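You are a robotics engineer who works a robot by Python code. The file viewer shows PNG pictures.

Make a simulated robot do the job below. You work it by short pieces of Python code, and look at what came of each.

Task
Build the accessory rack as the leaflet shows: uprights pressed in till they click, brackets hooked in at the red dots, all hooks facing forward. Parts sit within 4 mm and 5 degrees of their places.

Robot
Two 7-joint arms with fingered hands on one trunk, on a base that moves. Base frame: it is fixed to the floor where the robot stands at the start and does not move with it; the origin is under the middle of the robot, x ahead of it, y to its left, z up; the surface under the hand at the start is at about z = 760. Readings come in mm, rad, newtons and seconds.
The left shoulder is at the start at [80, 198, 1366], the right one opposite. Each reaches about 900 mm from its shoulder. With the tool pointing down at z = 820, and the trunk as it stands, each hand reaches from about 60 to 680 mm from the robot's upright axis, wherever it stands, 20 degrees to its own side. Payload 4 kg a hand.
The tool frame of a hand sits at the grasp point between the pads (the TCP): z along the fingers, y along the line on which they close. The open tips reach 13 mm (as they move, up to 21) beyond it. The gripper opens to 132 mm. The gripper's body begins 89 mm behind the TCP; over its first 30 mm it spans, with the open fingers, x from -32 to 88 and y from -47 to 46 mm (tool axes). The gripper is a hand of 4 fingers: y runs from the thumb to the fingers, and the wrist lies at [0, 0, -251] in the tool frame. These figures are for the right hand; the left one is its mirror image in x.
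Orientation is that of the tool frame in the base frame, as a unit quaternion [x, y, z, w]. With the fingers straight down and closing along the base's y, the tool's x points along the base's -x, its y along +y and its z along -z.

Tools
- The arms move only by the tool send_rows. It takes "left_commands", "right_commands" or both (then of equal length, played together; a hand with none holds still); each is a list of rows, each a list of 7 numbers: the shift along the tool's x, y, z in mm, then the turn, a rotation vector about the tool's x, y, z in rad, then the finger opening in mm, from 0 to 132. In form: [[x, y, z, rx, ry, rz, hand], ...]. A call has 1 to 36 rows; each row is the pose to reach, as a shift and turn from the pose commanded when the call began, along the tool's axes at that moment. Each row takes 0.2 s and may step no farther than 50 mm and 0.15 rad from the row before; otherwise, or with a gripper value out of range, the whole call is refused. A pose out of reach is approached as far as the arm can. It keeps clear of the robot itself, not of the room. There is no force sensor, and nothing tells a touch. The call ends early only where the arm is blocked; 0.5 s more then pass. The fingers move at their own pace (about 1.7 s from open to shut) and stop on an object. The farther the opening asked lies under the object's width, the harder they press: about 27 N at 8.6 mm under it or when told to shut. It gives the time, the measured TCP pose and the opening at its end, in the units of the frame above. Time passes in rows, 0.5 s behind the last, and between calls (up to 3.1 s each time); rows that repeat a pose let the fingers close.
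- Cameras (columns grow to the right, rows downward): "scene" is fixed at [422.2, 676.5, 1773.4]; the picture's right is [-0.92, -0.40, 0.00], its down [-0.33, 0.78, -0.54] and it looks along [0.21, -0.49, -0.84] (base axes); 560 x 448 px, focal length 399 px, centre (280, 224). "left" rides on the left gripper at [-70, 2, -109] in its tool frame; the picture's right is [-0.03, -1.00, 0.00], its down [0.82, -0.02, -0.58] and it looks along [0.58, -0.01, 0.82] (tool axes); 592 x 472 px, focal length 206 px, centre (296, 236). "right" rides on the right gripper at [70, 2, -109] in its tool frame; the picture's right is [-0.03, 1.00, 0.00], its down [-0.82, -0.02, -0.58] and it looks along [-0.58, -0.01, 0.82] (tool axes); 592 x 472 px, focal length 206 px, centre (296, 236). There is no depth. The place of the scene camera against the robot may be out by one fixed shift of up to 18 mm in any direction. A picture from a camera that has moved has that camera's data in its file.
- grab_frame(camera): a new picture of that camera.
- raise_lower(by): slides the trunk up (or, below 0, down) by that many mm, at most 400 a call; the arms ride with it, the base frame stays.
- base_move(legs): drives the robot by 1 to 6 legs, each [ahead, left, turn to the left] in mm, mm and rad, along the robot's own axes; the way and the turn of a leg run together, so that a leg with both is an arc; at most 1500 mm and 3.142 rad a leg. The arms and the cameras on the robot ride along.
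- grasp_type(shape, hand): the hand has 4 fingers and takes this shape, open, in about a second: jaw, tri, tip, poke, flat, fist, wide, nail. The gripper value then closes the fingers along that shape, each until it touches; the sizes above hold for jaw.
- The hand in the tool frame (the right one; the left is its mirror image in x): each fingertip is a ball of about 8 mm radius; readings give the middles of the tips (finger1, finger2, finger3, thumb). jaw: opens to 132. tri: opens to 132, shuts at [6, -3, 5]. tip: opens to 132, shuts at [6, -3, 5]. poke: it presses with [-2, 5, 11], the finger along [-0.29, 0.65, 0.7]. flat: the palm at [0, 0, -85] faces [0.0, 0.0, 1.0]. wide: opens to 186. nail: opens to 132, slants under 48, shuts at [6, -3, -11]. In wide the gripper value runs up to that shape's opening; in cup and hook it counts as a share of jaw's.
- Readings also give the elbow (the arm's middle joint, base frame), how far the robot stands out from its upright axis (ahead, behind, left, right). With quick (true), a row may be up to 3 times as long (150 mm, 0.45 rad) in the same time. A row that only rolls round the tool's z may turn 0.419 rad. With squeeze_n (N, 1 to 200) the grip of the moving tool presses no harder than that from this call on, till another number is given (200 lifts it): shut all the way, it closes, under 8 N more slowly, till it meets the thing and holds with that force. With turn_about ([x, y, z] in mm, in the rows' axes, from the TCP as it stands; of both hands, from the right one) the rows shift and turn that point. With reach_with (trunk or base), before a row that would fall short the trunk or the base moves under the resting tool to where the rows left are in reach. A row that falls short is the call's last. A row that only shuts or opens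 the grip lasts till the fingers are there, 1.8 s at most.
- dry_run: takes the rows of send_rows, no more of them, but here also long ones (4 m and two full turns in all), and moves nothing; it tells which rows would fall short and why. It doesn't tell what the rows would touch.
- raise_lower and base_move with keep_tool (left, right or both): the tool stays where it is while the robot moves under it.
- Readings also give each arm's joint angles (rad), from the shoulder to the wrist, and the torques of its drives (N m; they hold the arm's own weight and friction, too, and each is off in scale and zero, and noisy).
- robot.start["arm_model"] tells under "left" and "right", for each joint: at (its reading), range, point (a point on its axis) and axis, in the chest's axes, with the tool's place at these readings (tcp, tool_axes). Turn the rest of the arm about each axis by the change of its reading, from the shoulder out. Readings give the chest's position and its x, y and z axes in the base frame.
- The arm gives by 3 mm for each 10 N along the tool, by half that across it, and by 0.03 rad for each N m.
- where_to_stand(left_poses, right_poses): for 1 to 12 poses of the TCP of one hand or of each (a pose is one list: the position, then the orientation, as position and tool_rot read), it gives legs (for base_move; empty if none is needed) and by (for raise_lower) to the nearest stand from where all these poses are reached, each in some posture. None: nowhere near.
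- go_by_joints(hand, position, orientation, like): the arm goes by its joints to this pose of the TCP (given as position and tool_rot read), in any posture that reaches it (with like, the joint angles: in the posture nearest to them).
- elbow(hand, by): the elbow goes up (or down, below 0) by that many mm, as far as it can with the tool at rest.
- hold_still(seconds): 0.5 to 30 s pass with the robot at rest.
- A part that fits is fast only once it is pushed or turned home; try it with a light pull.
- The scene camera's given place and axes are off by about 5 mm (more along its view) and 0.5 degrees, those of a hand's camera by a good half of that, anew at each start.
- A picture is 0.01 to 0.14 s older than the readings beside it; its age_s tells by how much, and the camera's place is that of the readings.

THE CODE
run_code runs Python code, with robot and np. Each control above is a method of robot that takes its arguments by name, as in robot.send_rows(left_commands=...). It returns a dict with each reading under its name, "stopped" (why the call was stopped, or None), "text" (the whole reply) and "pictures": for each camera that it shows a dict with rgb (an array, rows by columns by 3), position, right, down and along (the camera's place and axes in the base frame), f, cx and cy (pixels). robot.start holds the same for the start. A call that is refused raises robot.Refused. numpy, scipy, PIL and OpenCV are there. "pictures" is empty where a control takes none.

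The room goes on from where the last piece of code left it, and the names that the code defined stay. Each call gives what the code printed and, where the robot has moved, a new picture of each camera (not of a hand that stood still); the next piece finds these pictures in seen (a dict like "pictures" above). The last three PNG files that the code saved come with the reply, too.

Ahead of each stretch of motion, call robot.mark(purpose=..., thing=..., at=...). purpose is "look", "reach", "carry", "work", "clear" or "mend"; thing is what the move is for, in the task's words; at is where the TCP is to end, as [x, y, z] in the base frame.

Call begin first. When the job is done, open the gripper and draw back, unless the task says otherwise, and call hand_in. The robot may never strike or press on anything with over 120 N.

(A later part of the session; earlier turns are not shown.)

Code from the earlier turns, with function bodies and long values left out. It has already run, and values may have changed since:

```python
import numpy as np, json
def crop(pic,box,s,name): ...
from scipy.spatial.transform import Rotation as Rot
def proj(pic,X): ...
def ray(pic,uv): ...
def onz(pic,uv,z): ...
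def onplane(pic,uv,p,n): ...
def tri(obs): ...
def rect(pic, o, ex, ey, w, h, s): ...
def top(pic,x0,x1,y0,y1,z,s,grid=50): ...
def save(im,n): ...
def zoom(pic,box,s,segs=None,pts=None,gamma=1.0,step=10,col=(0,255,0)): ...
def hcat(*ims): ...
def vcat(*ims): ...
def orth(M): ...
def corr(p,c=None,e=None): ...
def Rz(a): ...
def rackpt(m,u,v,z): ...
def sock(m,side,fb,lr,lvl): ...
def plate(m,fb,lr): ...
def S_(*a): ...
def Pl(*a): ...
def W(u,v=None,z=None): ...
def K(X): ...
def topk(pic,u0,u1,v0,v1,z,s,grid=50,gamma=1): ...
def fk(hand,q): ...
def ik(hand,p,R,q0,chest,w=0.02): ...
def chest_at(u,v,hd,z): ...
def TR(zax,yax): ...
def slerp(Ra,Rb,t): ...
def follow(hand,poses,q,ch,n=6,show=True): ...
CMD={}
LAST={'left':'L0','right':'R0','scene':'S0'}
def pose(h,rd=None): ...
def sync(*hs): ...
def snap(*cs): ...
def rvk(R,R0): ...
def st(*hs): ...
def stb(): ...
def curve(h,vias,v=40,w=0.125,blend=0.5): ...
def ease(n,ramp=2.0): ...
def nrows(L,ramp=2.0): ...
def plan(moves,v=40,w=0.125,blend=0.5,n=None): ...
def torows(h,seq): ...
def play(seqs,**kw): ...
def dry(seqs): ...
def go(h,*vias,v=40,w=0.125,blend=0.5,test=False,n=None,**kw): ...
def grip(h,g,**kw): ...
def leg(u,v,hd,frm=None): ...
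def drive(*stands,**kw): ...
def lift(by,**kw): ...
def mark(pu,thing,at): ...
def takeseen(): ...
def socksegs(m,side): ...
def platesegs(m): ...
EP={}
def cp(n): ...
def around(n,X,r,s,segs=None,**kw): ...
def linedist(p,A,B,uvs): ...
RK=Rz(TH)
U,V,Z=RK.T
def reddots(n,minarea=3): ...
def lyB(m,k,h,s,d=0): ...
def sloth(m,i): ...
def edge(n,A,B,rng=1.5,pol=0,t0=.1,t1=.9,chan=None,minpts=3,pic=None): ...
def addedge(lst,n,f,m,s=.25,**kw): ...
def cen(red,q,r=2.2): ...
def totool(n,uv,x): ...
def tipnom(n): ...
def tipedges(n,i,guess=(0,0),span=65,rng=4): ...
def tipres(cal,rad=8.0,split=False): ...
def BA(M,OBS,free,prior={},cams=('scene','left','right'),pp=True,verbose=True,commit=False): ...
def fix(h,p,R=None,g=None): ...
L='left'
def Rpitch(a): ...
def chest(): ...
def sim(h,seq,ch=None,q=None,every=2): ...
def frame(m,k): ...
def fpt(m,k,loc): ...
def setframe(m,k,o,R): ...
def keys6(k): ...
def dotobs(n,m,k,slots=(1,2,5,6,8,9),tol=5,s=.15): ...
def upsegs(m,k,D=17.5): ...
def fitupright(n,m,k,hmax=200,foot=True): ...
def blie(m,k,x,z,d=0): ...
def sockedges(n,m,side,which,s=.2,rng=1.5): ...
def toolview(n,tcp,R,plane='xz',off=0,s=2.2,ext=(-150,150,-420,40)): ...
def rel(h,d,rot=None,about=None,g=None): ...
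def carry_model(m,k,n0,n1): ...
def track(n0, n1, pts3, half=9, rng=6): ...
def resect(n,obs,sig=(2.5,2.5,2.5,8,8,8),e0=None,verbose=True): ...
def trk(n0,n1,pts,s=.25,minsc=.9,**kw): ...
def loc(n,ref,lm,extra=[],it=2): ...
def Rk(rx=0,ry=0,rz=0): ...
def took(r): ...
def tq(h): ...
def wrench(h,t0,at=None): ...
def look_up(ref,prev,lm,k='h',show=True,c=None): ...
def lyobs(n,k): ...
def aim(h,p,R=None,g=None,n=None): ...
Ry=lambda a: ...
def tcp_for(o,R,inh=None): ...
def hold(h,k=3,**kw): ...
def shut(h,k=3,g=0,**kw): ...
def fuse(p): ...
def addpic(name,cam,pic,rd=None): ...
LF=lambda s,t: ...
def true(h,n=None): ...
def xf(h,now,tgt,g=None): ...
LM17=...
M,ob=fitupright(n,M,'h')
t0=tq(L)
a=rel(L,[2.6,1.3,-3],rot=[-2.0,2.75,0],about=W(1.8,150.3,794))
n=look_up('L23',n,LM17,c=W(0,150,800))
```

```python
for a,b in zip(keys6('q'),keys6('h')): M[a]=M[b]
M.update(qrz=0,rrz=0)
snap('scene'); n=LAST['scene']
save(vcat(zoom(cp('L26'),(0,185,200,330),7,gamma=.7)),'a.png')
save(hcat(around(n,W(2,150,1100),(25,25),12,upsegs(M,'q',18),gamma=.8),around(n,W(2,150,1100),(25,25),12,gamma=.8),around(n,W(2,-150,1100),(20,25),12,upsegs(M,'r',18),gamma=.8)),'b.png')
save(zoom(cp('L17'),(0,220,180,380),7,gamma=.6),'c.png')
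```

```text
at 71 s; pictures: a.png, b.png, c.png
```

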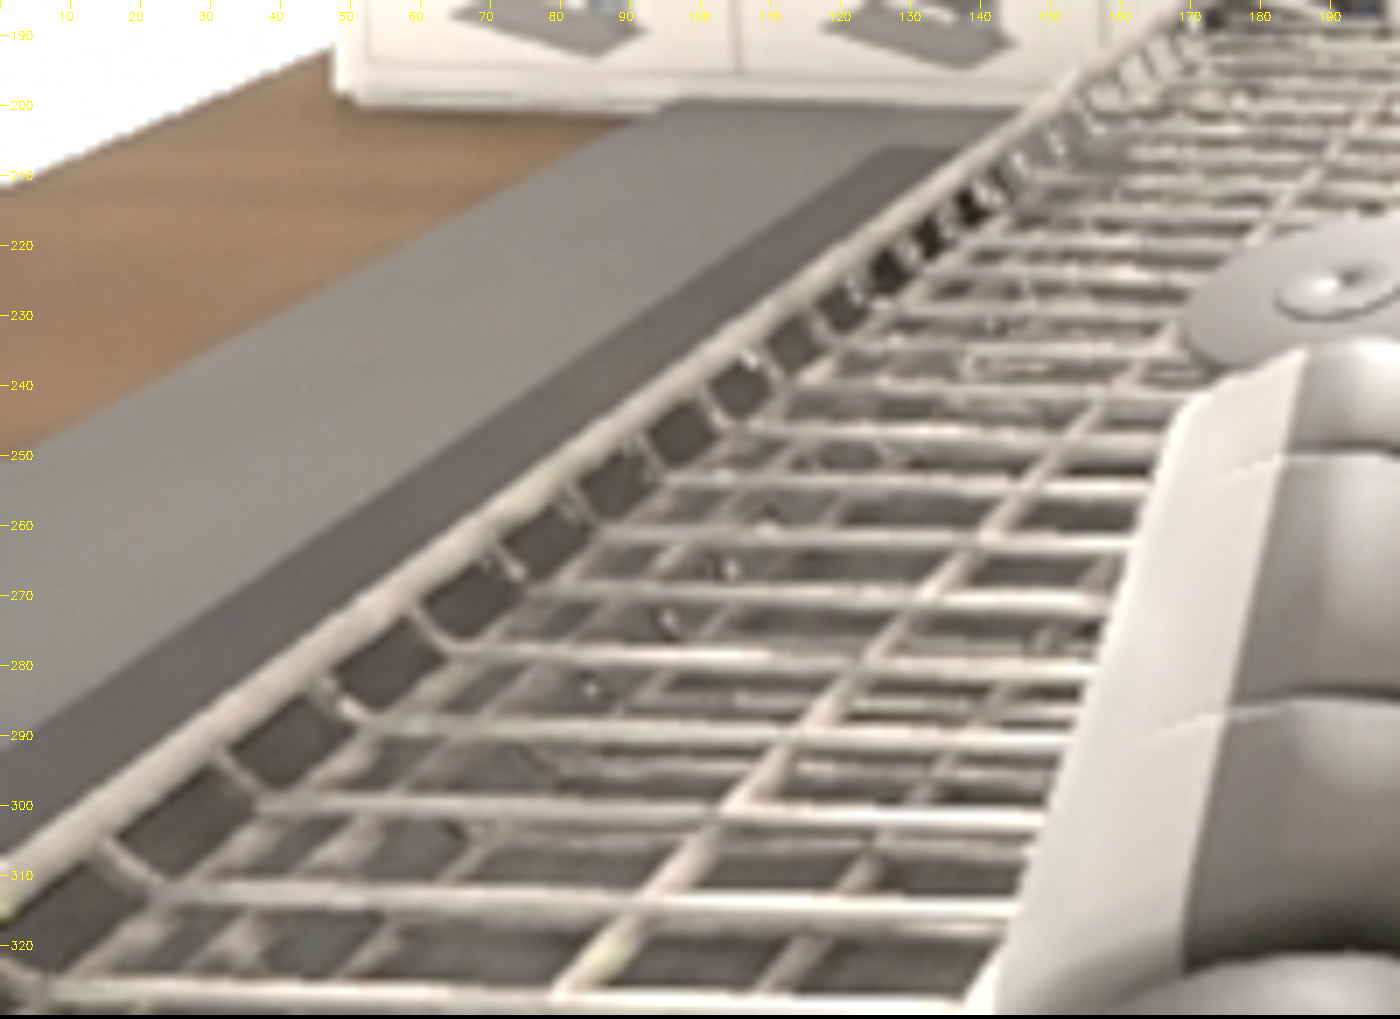

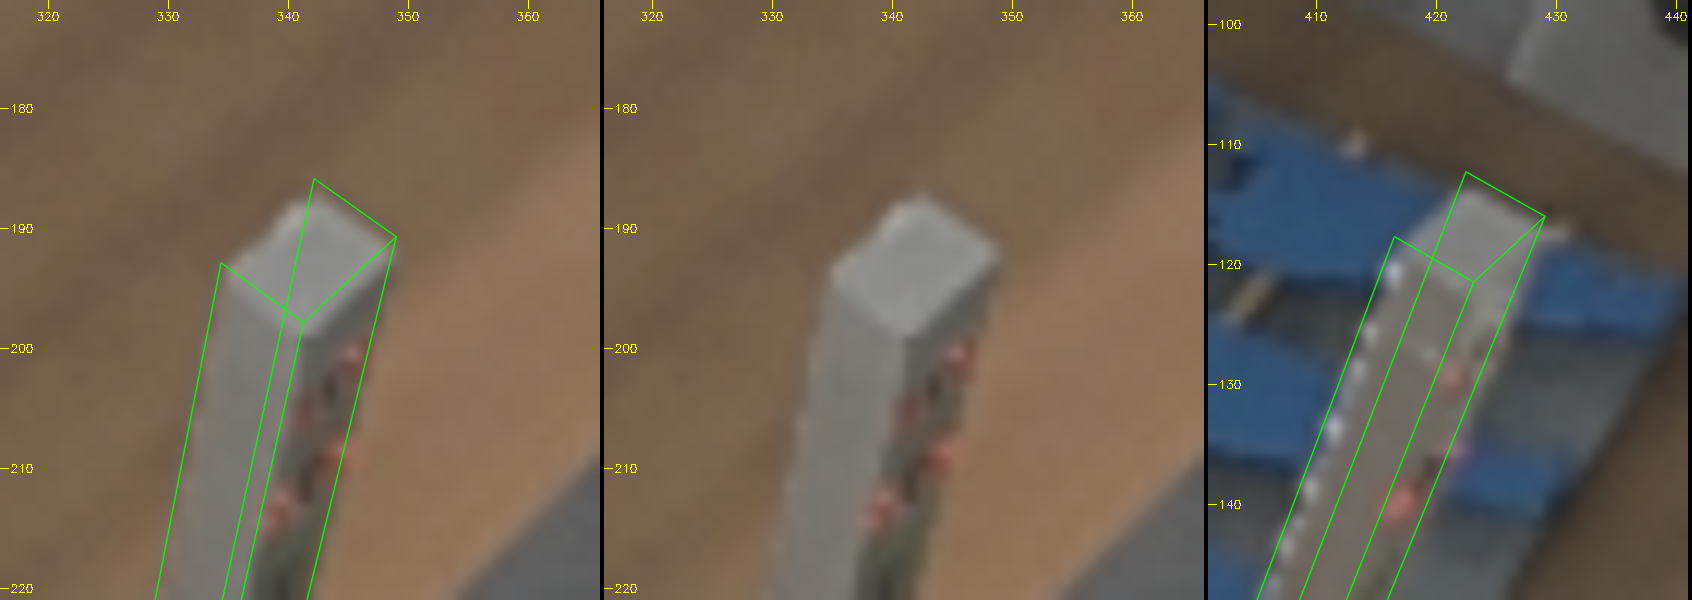

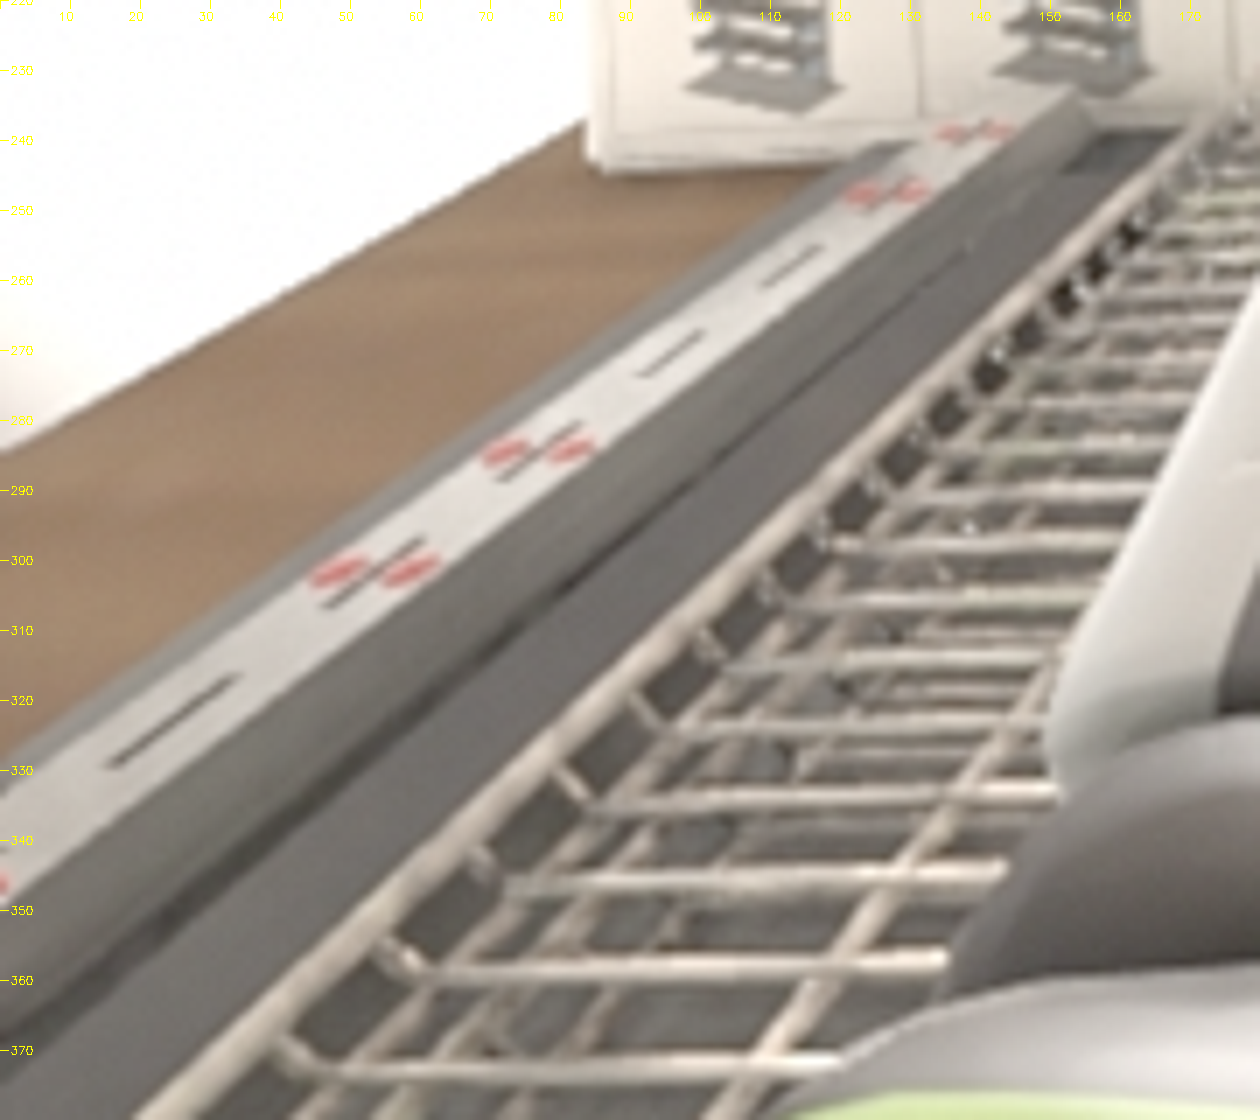

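```python
save(zoom(cp('L1'),(65,110,205,170),11,gamma=1.1),'a.png')
save(zoom(cp('L0'),(0,100,140,180),11,gamma=1.3),'b.png')
save(hcat(zoom(cp('L15'),(440,270,560,340),7,gamma=1.2),zoom(cp('L2'),(350,190,450,250),7,gamma=1.2)),'c.png')
```

```text
at 71 s; pictures: a.png, b.png, c.png
```

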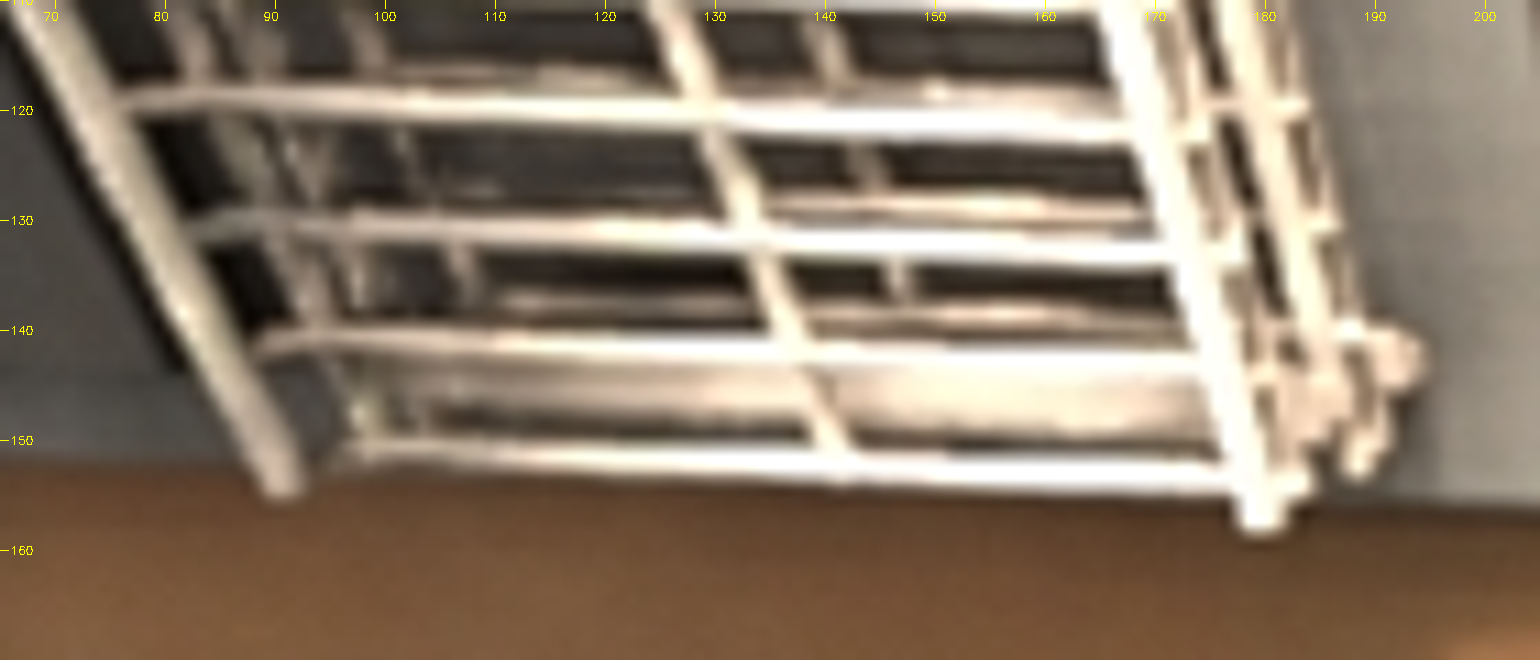

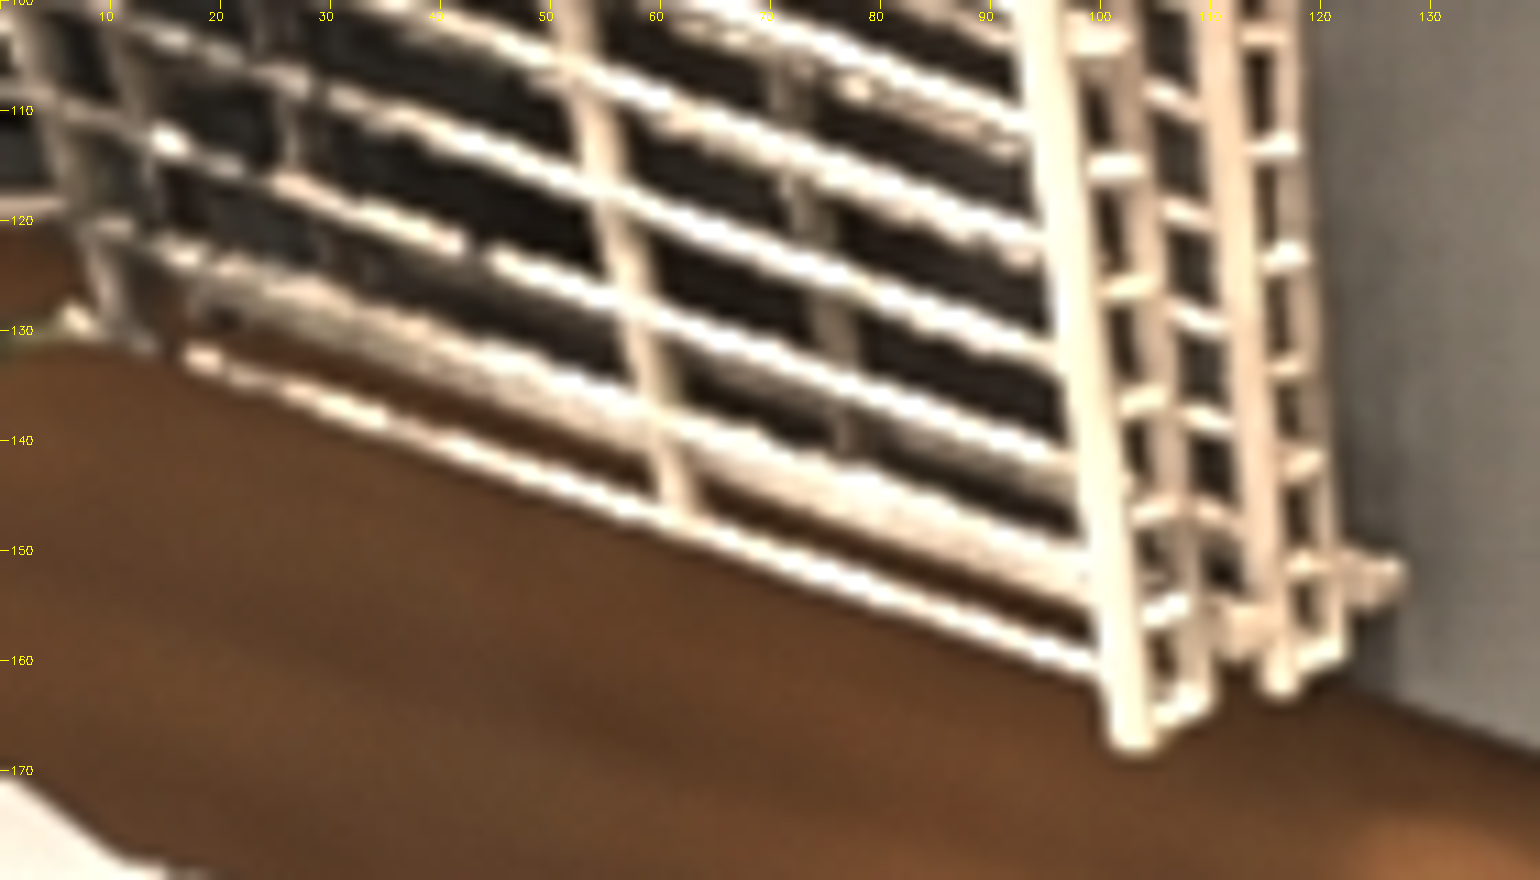

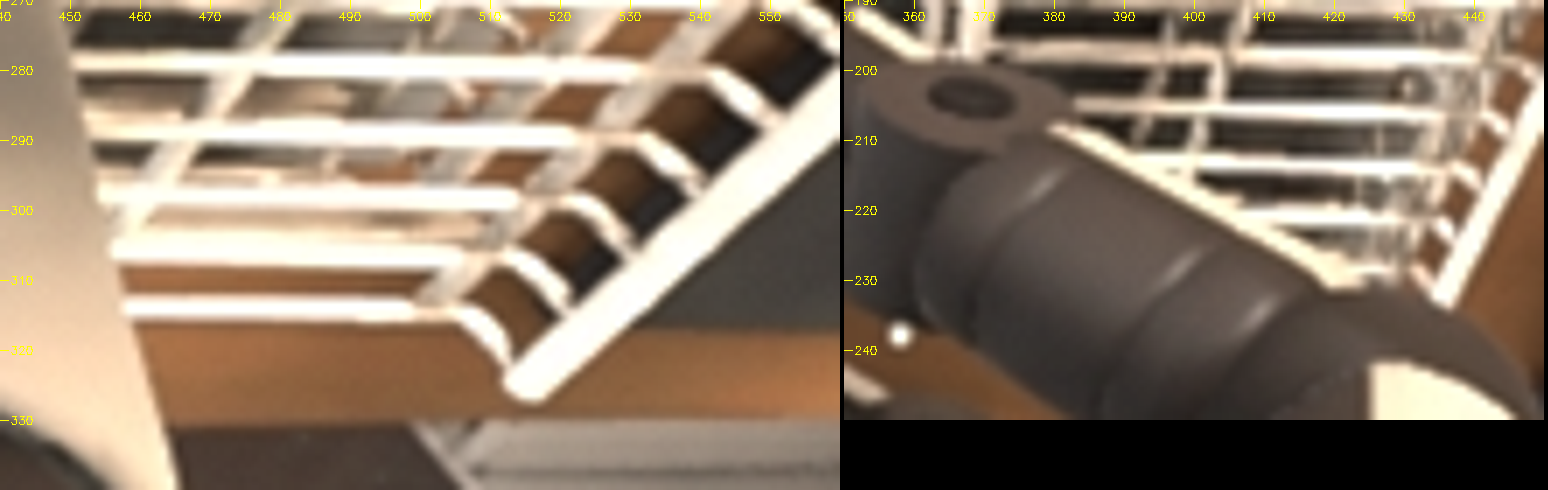

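```python
resect('L15',lyobs('L15','B'),sig=(1,1,1,3,3,3))
def T(name,*obs):
    X,e=tri([(cp(n),uv) for n,uv in obs]); print(name,K(X).round(1),e); return K(X)
T('top shelf, right lip rod, near end',('L0',(103,166.3)),('L1',(179.5,156.3)),('L15',(514.7,325)),('L3',(467.5,278.3)))
T('top shelf, right floor corner',('L0',(108.8,163.3)),('L1',(183,153.7)),('L15',(505,314.7)))
T('top shelf, mid rod/end wire',('L0',(62,147.3)),('L1',(141.3,152.3)))
T('top shelf, left floor rod/end wire',('L0',(11,130)),('L1',(98.5,150.3)))
T('low shelf, right lip rod',('L0',(116.3,161.7)),('L1',(188.3,152)))
T('low shelf, right floor',('L0',(121,158.7)),('L1',(190.5,149.5)))
T('low shelf, guide end',('L0',(126.5,152.5)),('L1',(193.3,142.5)))
T('top shelf, guide end',('L0',(113.5,158)),('L1',(185.5,147.5)))
for z in (810,815,820,825): print(z,K(onz(cp('L1'),(90.5,153.5),z)),K(onz(cp('L26'),(60,271),z)),K(onz(cp('L3'),(439,100),z)),K(onz(cp('L17'),(100,309),z)))
```

```text
L15 shift [ 0.12 -0.68 -0.16] rot [-0.59  0.78  0.16] sd [0.32 0.37 0.2  2.68 2.27 0.89] rms 0.28 n 8
top shelf, right lip rod, near end [-104.1  259.8  811.2] [array([-0.6,  0.4]), array([0.2, 0.4]), array([ 1. , -0.1]), array([-0.5, -0.7])]
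top shelf, right floor corner [-103.6  260.5  800. ] [array([-0.4,  0.2]), array([0.1, 0.3]), array([ 0.3, -0.8])]
top shelf, mid rod/end wire [-103.2  313.5  798.9] [array([-0.4, -0.2]), array([0.3, 0.1])]
top shelf, left floor rod/end wire [-101.7  364.3  801.2] [array([-1.3, -0.5]), array([1. , 0.2])]
low shelf, right lip rod [-103.9  259.   787.9] [array([-0.1, -0. ]), array([0.1, 0. ])]
low shelf, right floor [-103.3  260.6  776.4] [array([-0.2, -0.1]), array([0.2, 0.1])]
low shelf, guide end [-96.1 258.8 767. ] [array([-0.1, -0.1]), array([0.1, 0.1])]
top shelf, guide end [-97.3 258.8 792.6] [array([-0.1, -0. ]), array([0.1, 0. ])]
810 [-103.31  369.33  810.  ] [ 16.25 362.45 810.  ] [ 65.08 364.42 810.  ] [ 16.54 364.19 810.  ]
815 [-102.03  364.59  815.  ] [ 11.57 354.99 815.  ] [ 65.14 367.33 815.  ] [ 11.97 357.43 815.  ]
820 [-100.75  359.86  820.  ] [  6.88 347.54 820.  ] [ 65.21 370.24 820.  ] [  7.39 350.67 820.  ]
825 [-99.47 355.12 825.  ] [  2.19 340.08 825.  ] [ 65.28 373.16 825.  ] [  2.81 343.91 825.  ]
at 71 s; pictures: none, as the robot has not moved
```

```python
# bar frame: origin at the middle of the top face, x across, y along the bar, z up
M.update(zip(keys6('c'),[25,420.5,786.5,0,0,0])); M.update(cw=24,cL=332,ct=4,ch=22,cc=31.5)
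setframe(M,'c',W(25,420.5,786.5),RK@Rot.from_rotvec([0,np.radians(-1),0]).as_matrix()@Rz(-np.pi/2))
CB=lambda x,y,z=0:(lambda m:fpt(m,'c',[x*m['cw']/2,y*m['cL']/2,z]))
def CE(x0,y0,x1,y1): 
    a,b=CB(x0,y0),CB(x1,y1); return lambda m:(a(m),b(m))
def barsegs(m):
    w,l,t,h,c=m['cw']/2,m['cL']/2,m['ct'],m['ch'],m['cc']; f=lambda *a:fpt(m,'c',a); s=[]
    for x in(w,-w):
        s+=[(f(x,y,0),f(x,y+l/2,0)) for y in(-l,-l/2,0,l/2)]+[(f(x,y,-t),f(x,y+(l-c)/2,-t)) for y in(-l+c,(-l+c)/2,0,(l-c)/2)]
        for e in(1,-1): s+=[(f(x,e*l,0),f(x,e*l,-h)),(f(x,e*l,-h),f(x,e*(l-c),-h)),(f(x,e*(l-c),-h),f(x,e*(l-c),-t))]
    for e in(1,-1): s+=[(f(w,e*l,0),f(-w,e*l,0)),(f(w,e*l,-h),f(-w,e*l,-h))]
    return s
sv={k:M[k] for k in('Bu','Bv','Ba')}; M.update(Bu=-109.0,Bv=482.6,Ba=-2.25); resect('L18',lyobs('L18','B'),sig=(1.3,1.3,1.3,3,3,3)); M.update(sv)
save(hcat(zoom(cp('L18'),(300,0,460,340),4,barsegs(M),gamma=.6),zoom(cp('L18'),(300,0,460,340),4,gamma=.6),zoom(cp('L20'),(320,0,480,340),4,gamma=.6)),'a.png')
save(hcat(around('S7',W(25,420,786),(60,60),7,barsegs(M),gamma=.6),around('S7',W(25,420,786),(60,60),7,gamma=.6)),'b.png')
save(zoom(cp('L26'),(0,185,200,330),7,barsegs(M),gamma=.7),'c.png')
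```

```text
L18 shift [ 0.56  0.11 -0.37] rot [ 0.22  0.96 -0.61] sd [0.31 0.36 0.22 2.75 2.32 0.88] rms 0.31 n 8
at 71 s; pictures: a.png, b.png, c.png
```

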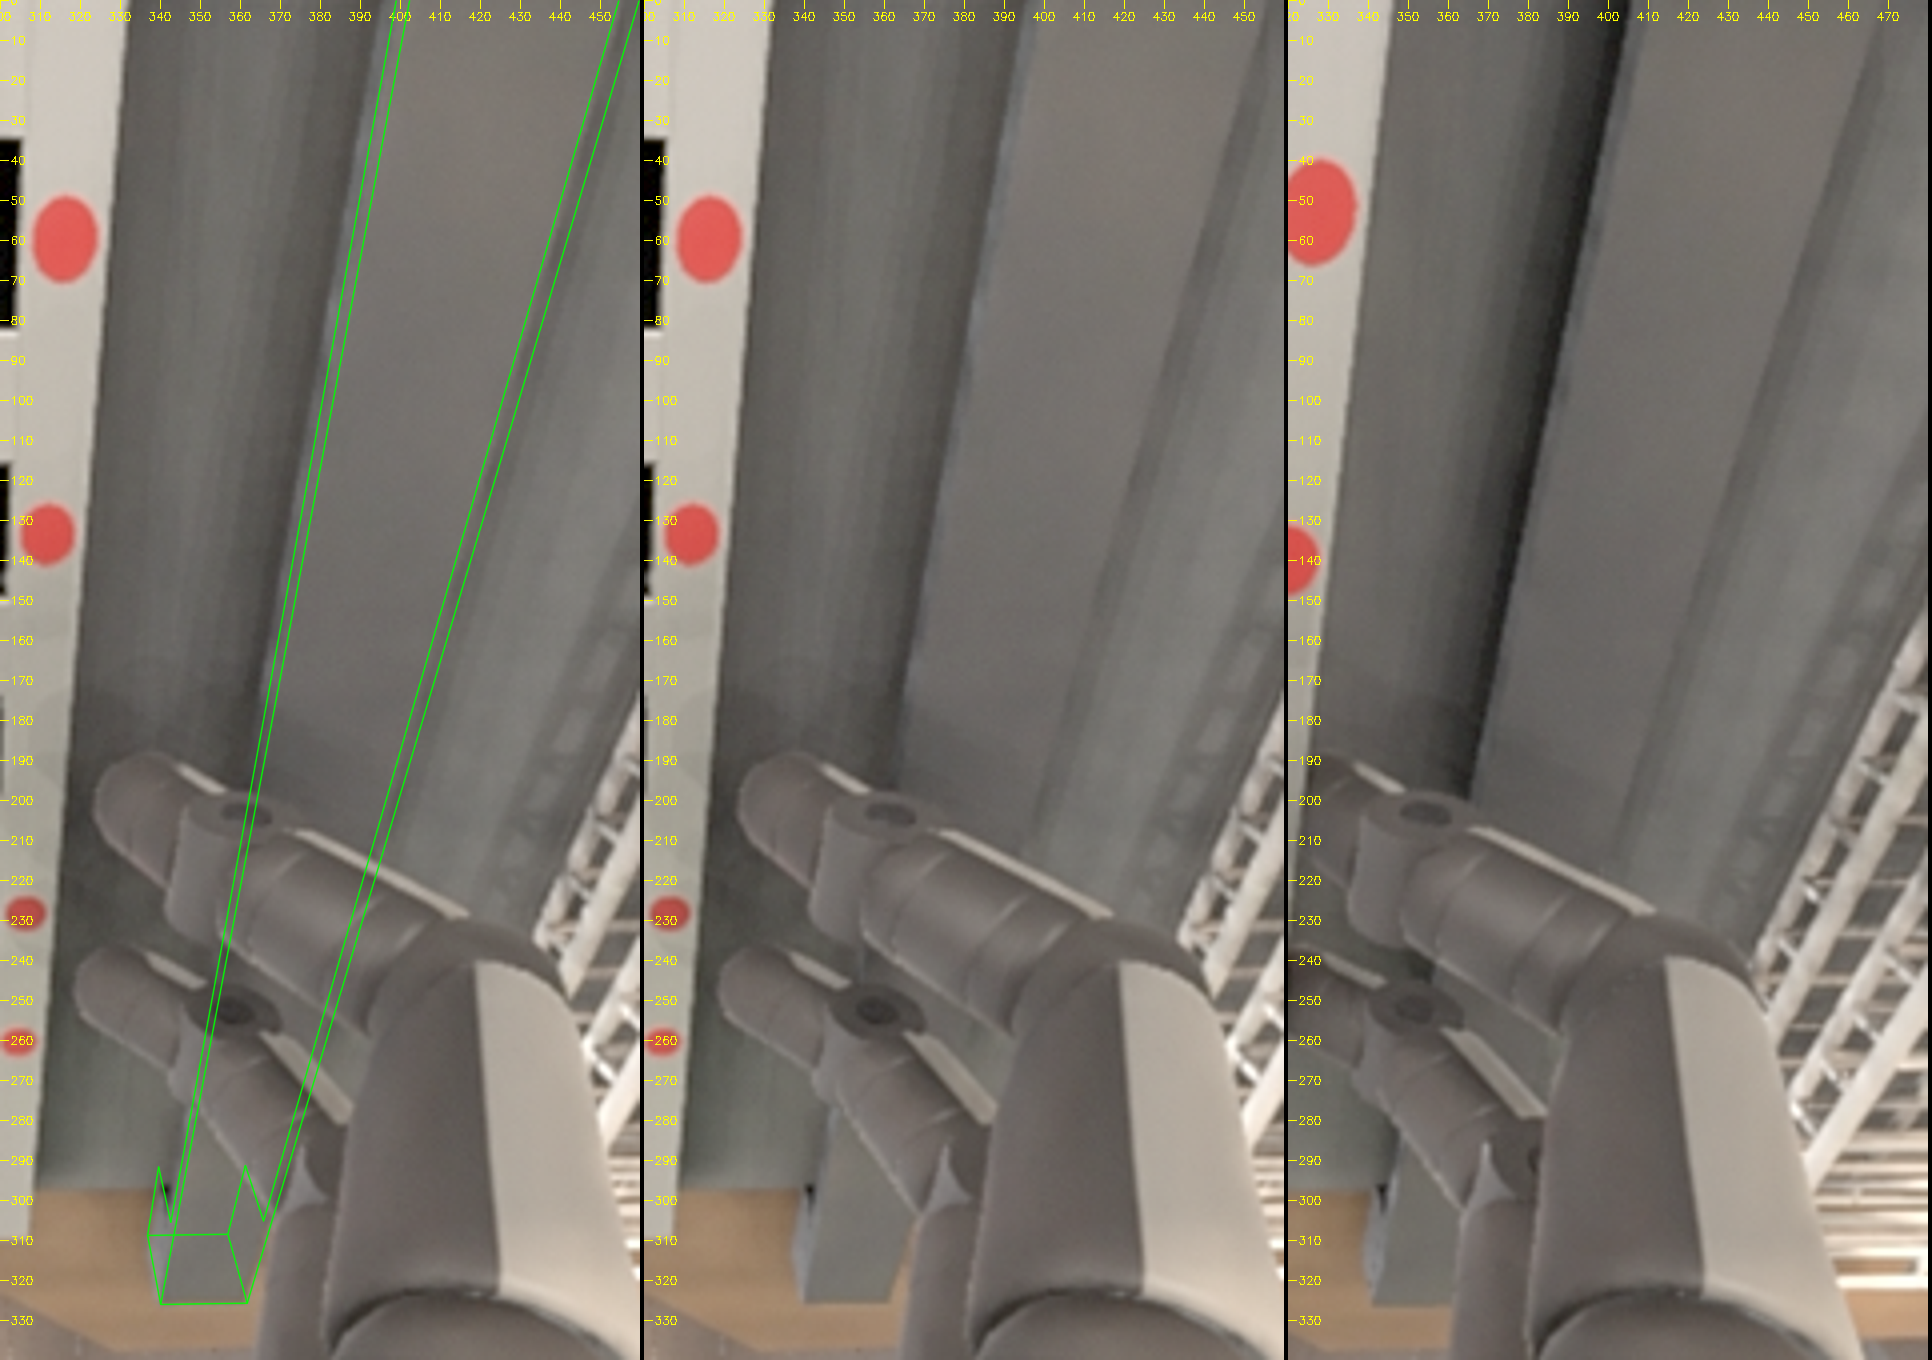

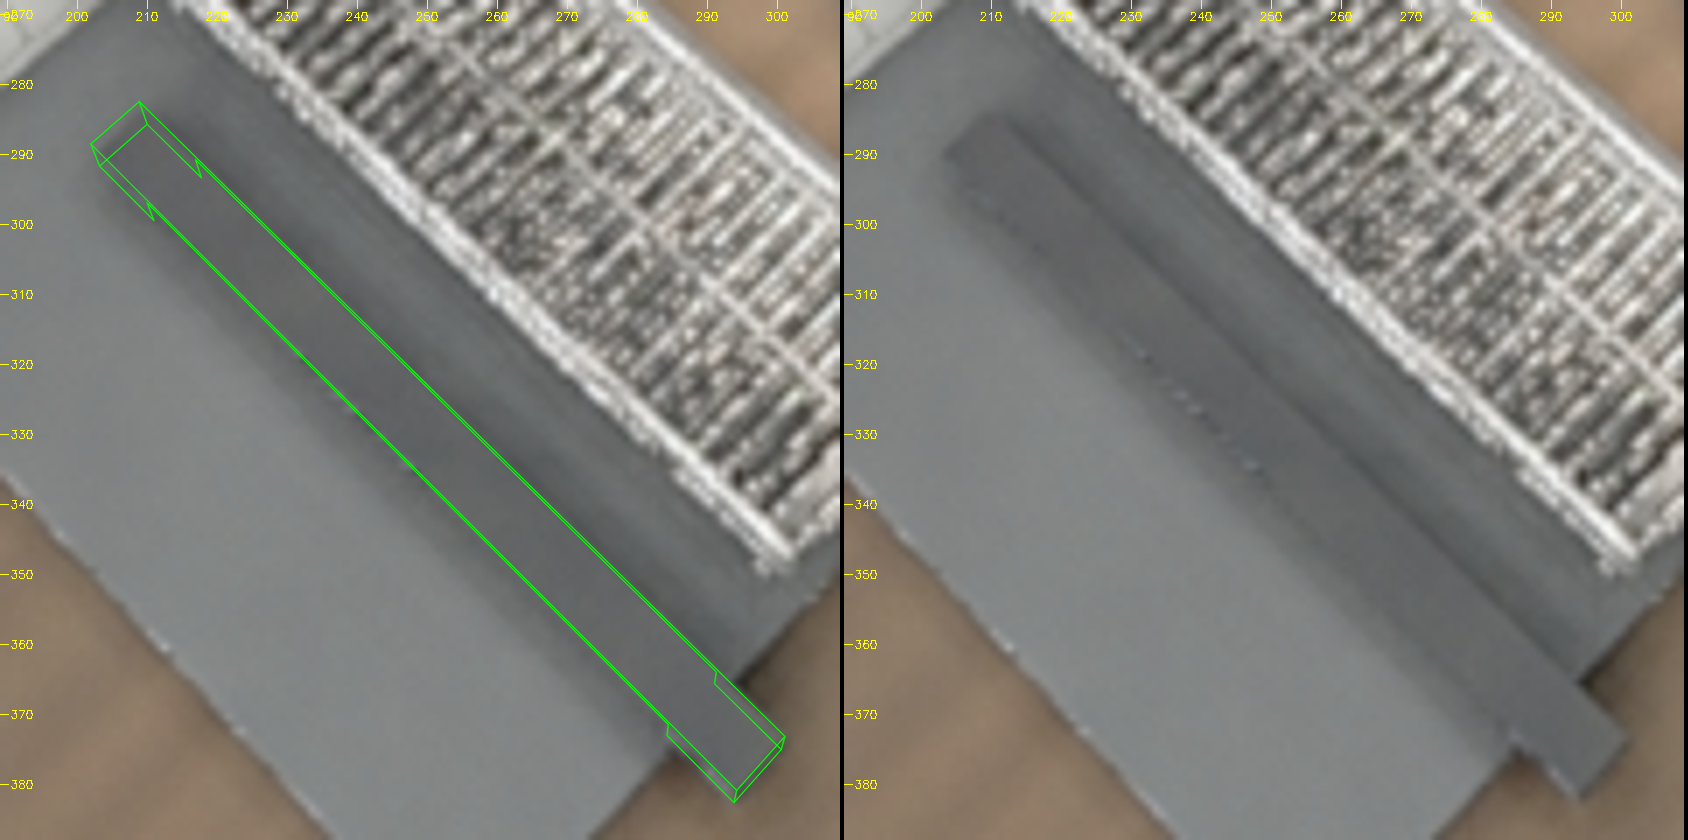

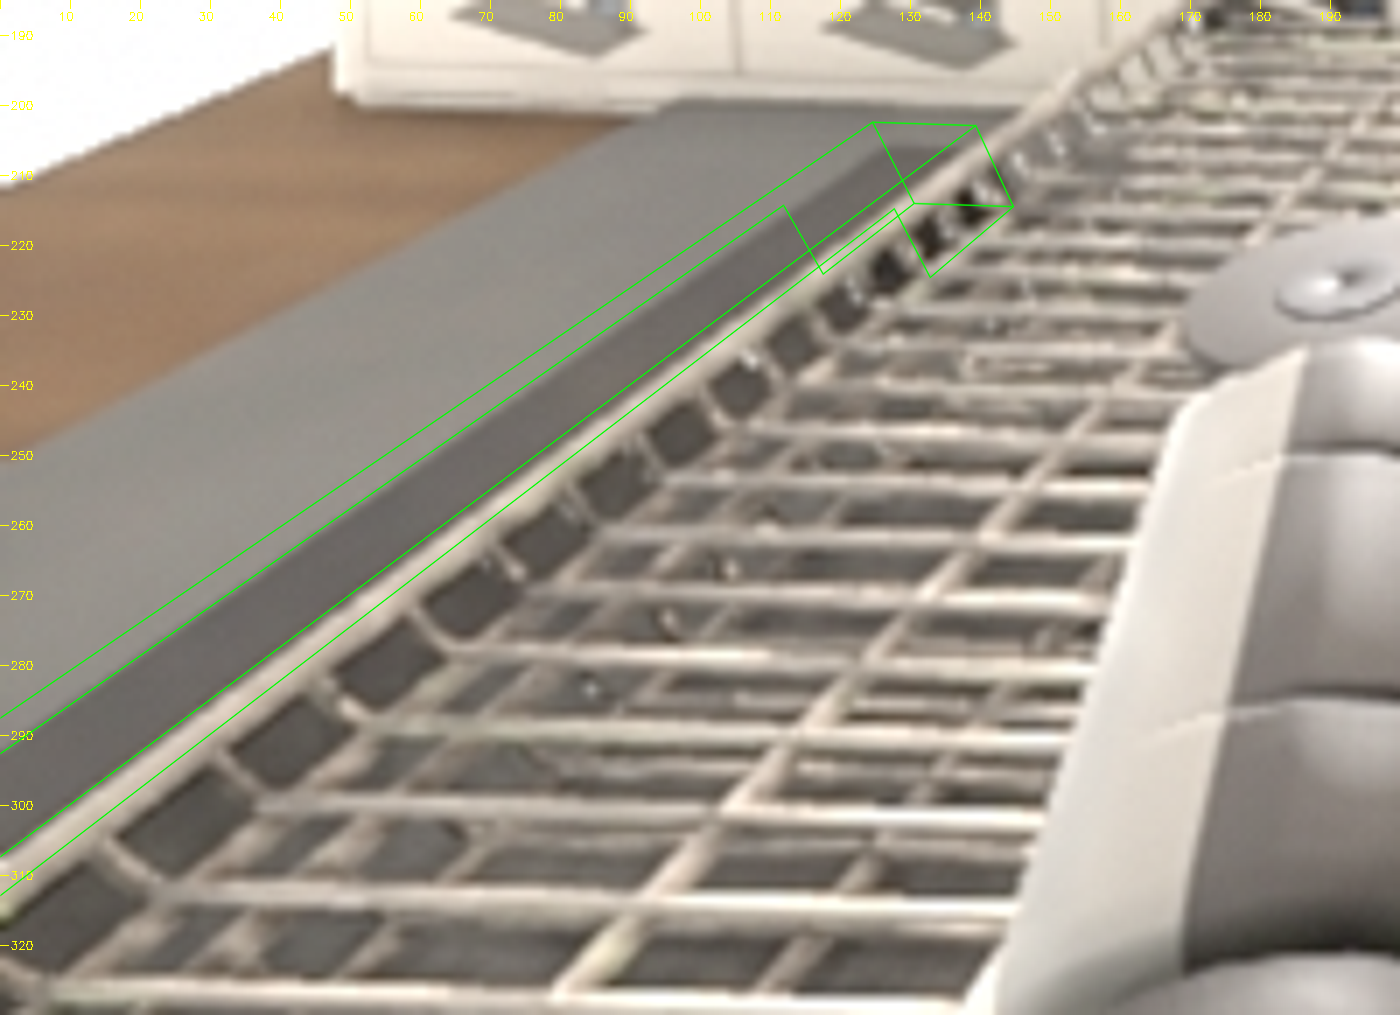

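```python
setframe(M,'c',W(24,420.7,783),RK@Rz(-np.pi/2)); M.update(cL=330,ch=16.5)
co=[('S7',CB(-1,-1),(294.3,380.7),.5),('S7',CB(1,-1),(301,373.5),.5),('L15',CB(-1,-1),(322.7,319.5),.4),('L15',CB(1,-1),(343.7,319.8),.4),('L18',CB(-1,-1),(340.2,325.5),.6),('L18',CB(1,-1),(361,325.5),.6),('L26',CB(-1,1),(126,206),.6),('S7',CB(-1,1),(203,290),.8),('S7',CB(1,1),(210.5,283.7),.8)]
M,_=BA(M,co,keys6('c')+['cw','cL'],prior={'cw':(24,.5)},cams=(),pp=None)
for it in range(2):
    ob=list(co)
    for n,f,pol in [('L26',CE(-1,.0,-1,.95),0),('L15',CE(1,.05,1,.42),0),('L18',CE(1,.0,1,.42),0),('S7',CE(1,-.7,1,.8),0),('L15',CE(1,-1,1,-.75),0),('L15',CE(-1,-1,1,-1),0),('L18',CE(-1,-1,1,-1),0)]:
        addedge(ob,n,f,M,s=.35,rng=2)
    for n in('L15','L18'): addedge(ob,n,lambda m:(fpt(m,'c',[-m['cw']/2,0,-m['ct']]),fpt(m,'c',[-m['cw']/2,70,-m['ct']])),M,s=.35,rng=2)
    M,rs=BA(M,ob,keys6('c')+['cw','cL','ct'],prior={'ct':(4,1)},cams=(),pp=None)
print(K(fpt(M,'c',[0,165,0])),K(fpt(M,'c',[0,-165,0])),frame(M,'c')[1][:,2]@RK)
save(hcat(zoom(cp('L18'),(330,280,375,335),14,barsegs(M),gamma=.6),zoom(cp('L18'),(330,280,375,335),14,gamma=.6),zoom(cp('L18'),(370,0,460,100),6,barsegs(M),gamma=.6)),'a.png')
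# upright length from the scene
ob=[]
for k in 'qr':
    for a,b in [((0,12.5),(0,-12.5)),((18,12.5),(18,-12.5)),((0,12.5),(18,12.5)),((0,-12.5),(18,-12.5))]:
        f=lambda m,k=k,a=a,b=b:(fpt(m,k,[*a,m['uL']]),fpt(m,k,[*b,m['uL']]))
        e=addedge(ob,'S7',f,dict(M,uL=347),t0=.2,t1=.8,rng=1.5)
        if e is not None: print(k,a,b,linedist(cp('S7'),*f(dict(M,uL=347)),e))
o,_=tri([(cp('S0'),proj(cp('S0'),lyB(M,'A',340,0))),(cp('L17'),(300,300))]) if False else (0,0)
f=lambda m:(lyB(m,'A',m['uL'],10),lyB(m,'A',m['uL'],-10)); ob2=[]; addedge(ob2,'S0',f,dict(M,uL=347),rng=2); f0=lambda m:(lyB(m,'A',0,10),lyB(m,'A',0,-10)); print(linedist(cp('S0'),*f0(M),edge('S0',*f0(M))))
print(BA(M,ob2,['uL'],cams=(),pp=None)[0]['uL'])
```

```text
cx=23.68(0.78) cy=419.90(0.61) cz=783.70(0.67) crx=0.06(1.09) cry=-0.16(1.16) crz=-90.24(0.21) cw=23.78(0.36) cL=329.49(1.57)
rms {'L15': 0.28, 'L18': 0.57, 'L26': 0.15, 'S7': 0.35}
cx=23.82(0.61) cy=420.15(0.17) cz=783.27(0.28) crx=-0.46(0.83) cry=-0.48(0.88) crz=-90.17(0.08) cw=24.12(0.29) cL=330.42(1.26) ct=5.13(0.80)
rms {'L15': 0.81, 'L18': 0.62, 'L26': 0.55, 'S7': 0.44}
cx=23.91(0.61) cy=420.26(0.17) cz=783.19(0.28) crx=-0.50(0.82) cry=-0.49(0.87) crz=-90.14(0.08) cw=24.42(0.29) cL=330.74(1.26) ct=4.92(0.81)
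rms {'L15': 0.59, 'L18': 0.62, 'L26': 0.59, 'S7': 0.51}
[188.91 419.85 783.17] [-141.09  420.67  783.21] [0.   0.01 1.  ]
q (0, 12.5) (0, -12.5) [0.64 0.64]
q (18, 12.5) (18, -12.5) [0.13 0.12]
q (0, 12.5) (18, 12.5) [-0.4 -0.4]
q (0, -12.5) (18, -12.5) [-0.08 -0.08]
r (18, 12.5) (18, -12.5) [0.4 0.4]
r (0, 12.5) (18, 12.5) [-0.12 -0.12]
r (0, -12.5) (18, -12.5) [0.15 0.15]
[0.57 0.57]
uL=349.92(0.52)
rms {'S0': 0.01}
349.9212263306874
at 71 s; pictures: a.png
```

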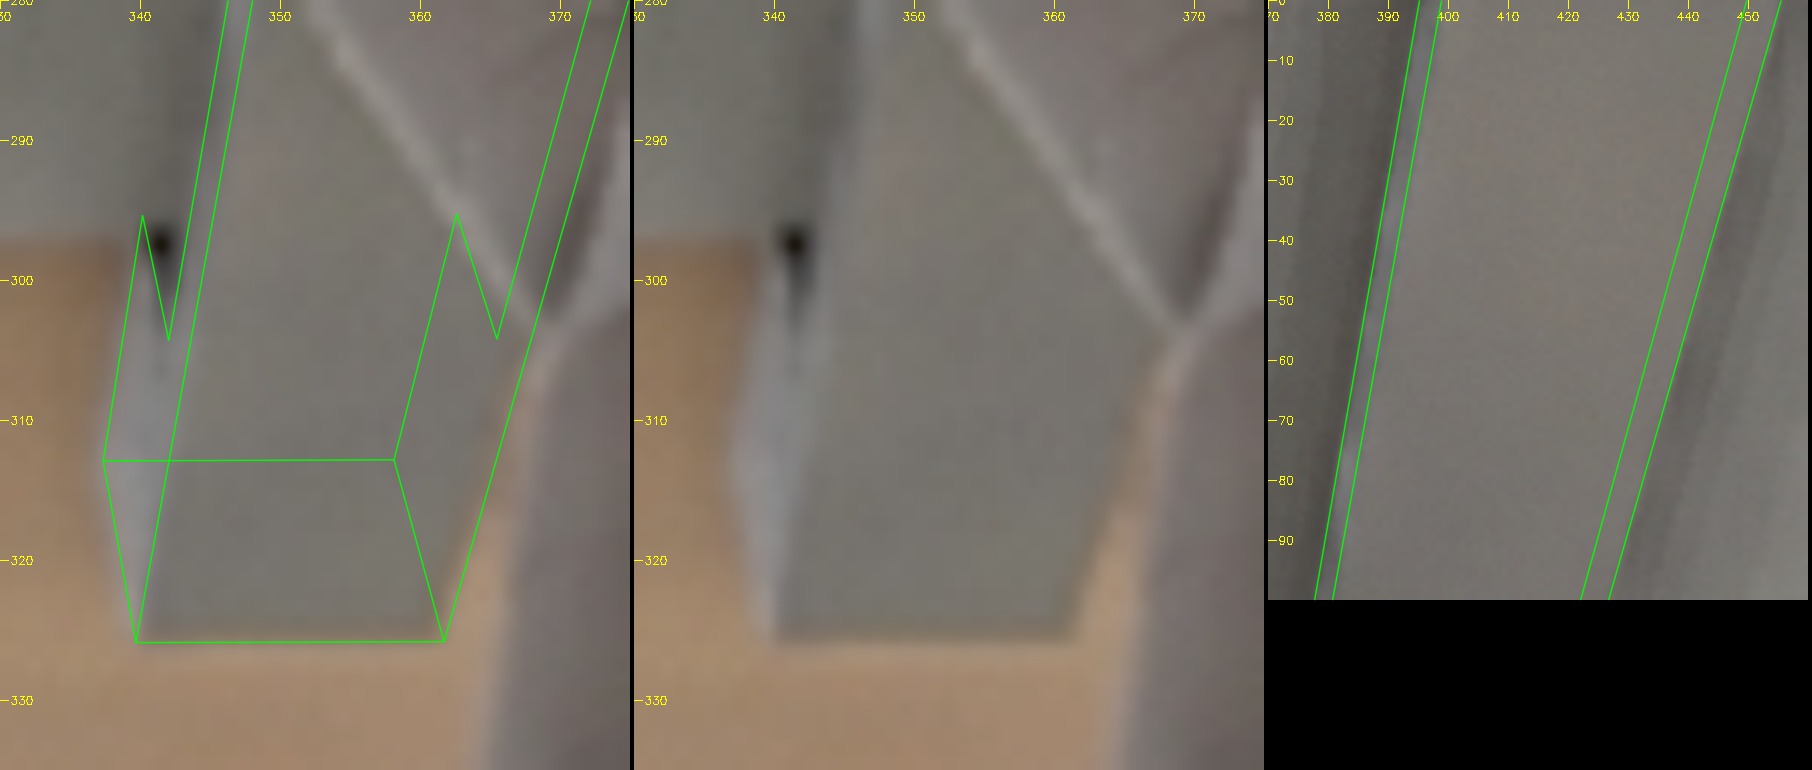

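```python
M['uL']=348.5
mark('clear','upright',W(-70,155,890))
go(L,rel(L,[0,0,-3]),v=6); grip(L,42)
sync(L); p0=K(CMD[L][0]); Rc=Ry(-.15)
vi=[(W(p0+[-55,0,5]),CMD[L][1]),(W(-75,190,905),Rpitch(55)),(W(-55,290,900),Rpitch(15),30),(W(24,422,860),Rc),(W(24,422,806),Rc)]
r=go(L,*vi,test=True)
if 'every row' in r['text']:
    mark('reach','top bar',W(24,422,785.5))
    go(L,*vi); snap(L); st(L); n=LAST[L]; EP[n]=np.zeros(6)
    save(hcat(zoom(cp(n),(180,0,440,360),4,barsegs(M),gamma=.6),zoom(cp(n),(180,0,440,360),4,gamma=.6)),'a.png')
```

```text
20 rows: every row is in reach
left fingertips at the last pose, as now bent (base frame): [[642.0, 459.0, 801.0], [609.0, 471.0, 801.0], [589.0, 417.0, 801.0], [623.0, 404.0, 801.0]]
left at [ 25.28 421.48 806.5 ] -cmd [ 1.28 -0.52  0.5 ] rot-cmd [-0.09 -0.13 -0.21] w 30.3 q [ 0.37  0.46  0.43  0.79  2.45  2.06 -2.64]
at 78 s; pictures: scene, left
```

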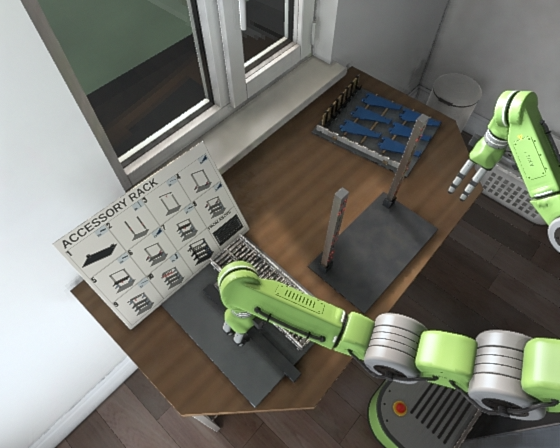

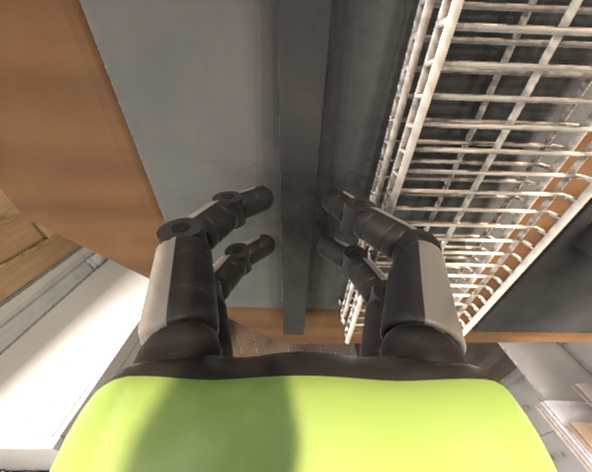

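```python
n=LAST[L]; EP[n]=np.zeros(6)
def line(a,b): return lambda m:(W(a),W(b))
for it in range(2):
    ob=[]
    for f in [CE(1,.1,1,.55),CE(-1,.1,-1,.55),CE(-1,-1,1,-1),CE(1,-1,1,-.75),CE(-1,-1,-1,-.75)]: addedge(ob,n,f,M,s=.3,rng=2.5)
    ob+=trk('L15',n,[(W(-104,260,811),Z),(W(-60,260,811),Z),(W(-20,313,800),Z),(W(30,313,800),Z),(W(-117,470,767),Z)][:4],rng=4)
    print(resect(n,ob,sig=(1,1,1,2.5,2.5,2.5)))
print(K(true(L)[0]),rvk(true(L)[1],Rc))
save(hcat(zoom(cp(n),(230,0,440,360),3,barsegs(M),gamma=.6),zoom(cp(n),(230,0,440,360),3,gamma=.6)),'a.png')
```

```text
L27 shift [-1.85 -0.24 -0.28] rot [-4.45 -1.08 -2.21] sd [0.41 0.3  0.44 1.71 1.98 0.86] rms 0.89 n 6
[-0.61  0.86  0.89 -0.86  0.94  0.82 -0.27 -0.12 -0.42 -0.07 -0.31  2.2 ]
L27 shift [-1.92 -0.24 -0.35] rot [-4.5  -0.99 -2.25] sd [0.41 0.3  0.44 1.71 1.98 0.85] rms 0.90 n 6
[-0.61  0.99  0.68 -0.84  1.01  0.75 -0.22 -0.16 -0.4  -0.08 -0.32  2.28]
[ 22.73 420.77 806.37] [-0.31 -0.27 -0.3 ]
at 78 s; pictures: a.png
```

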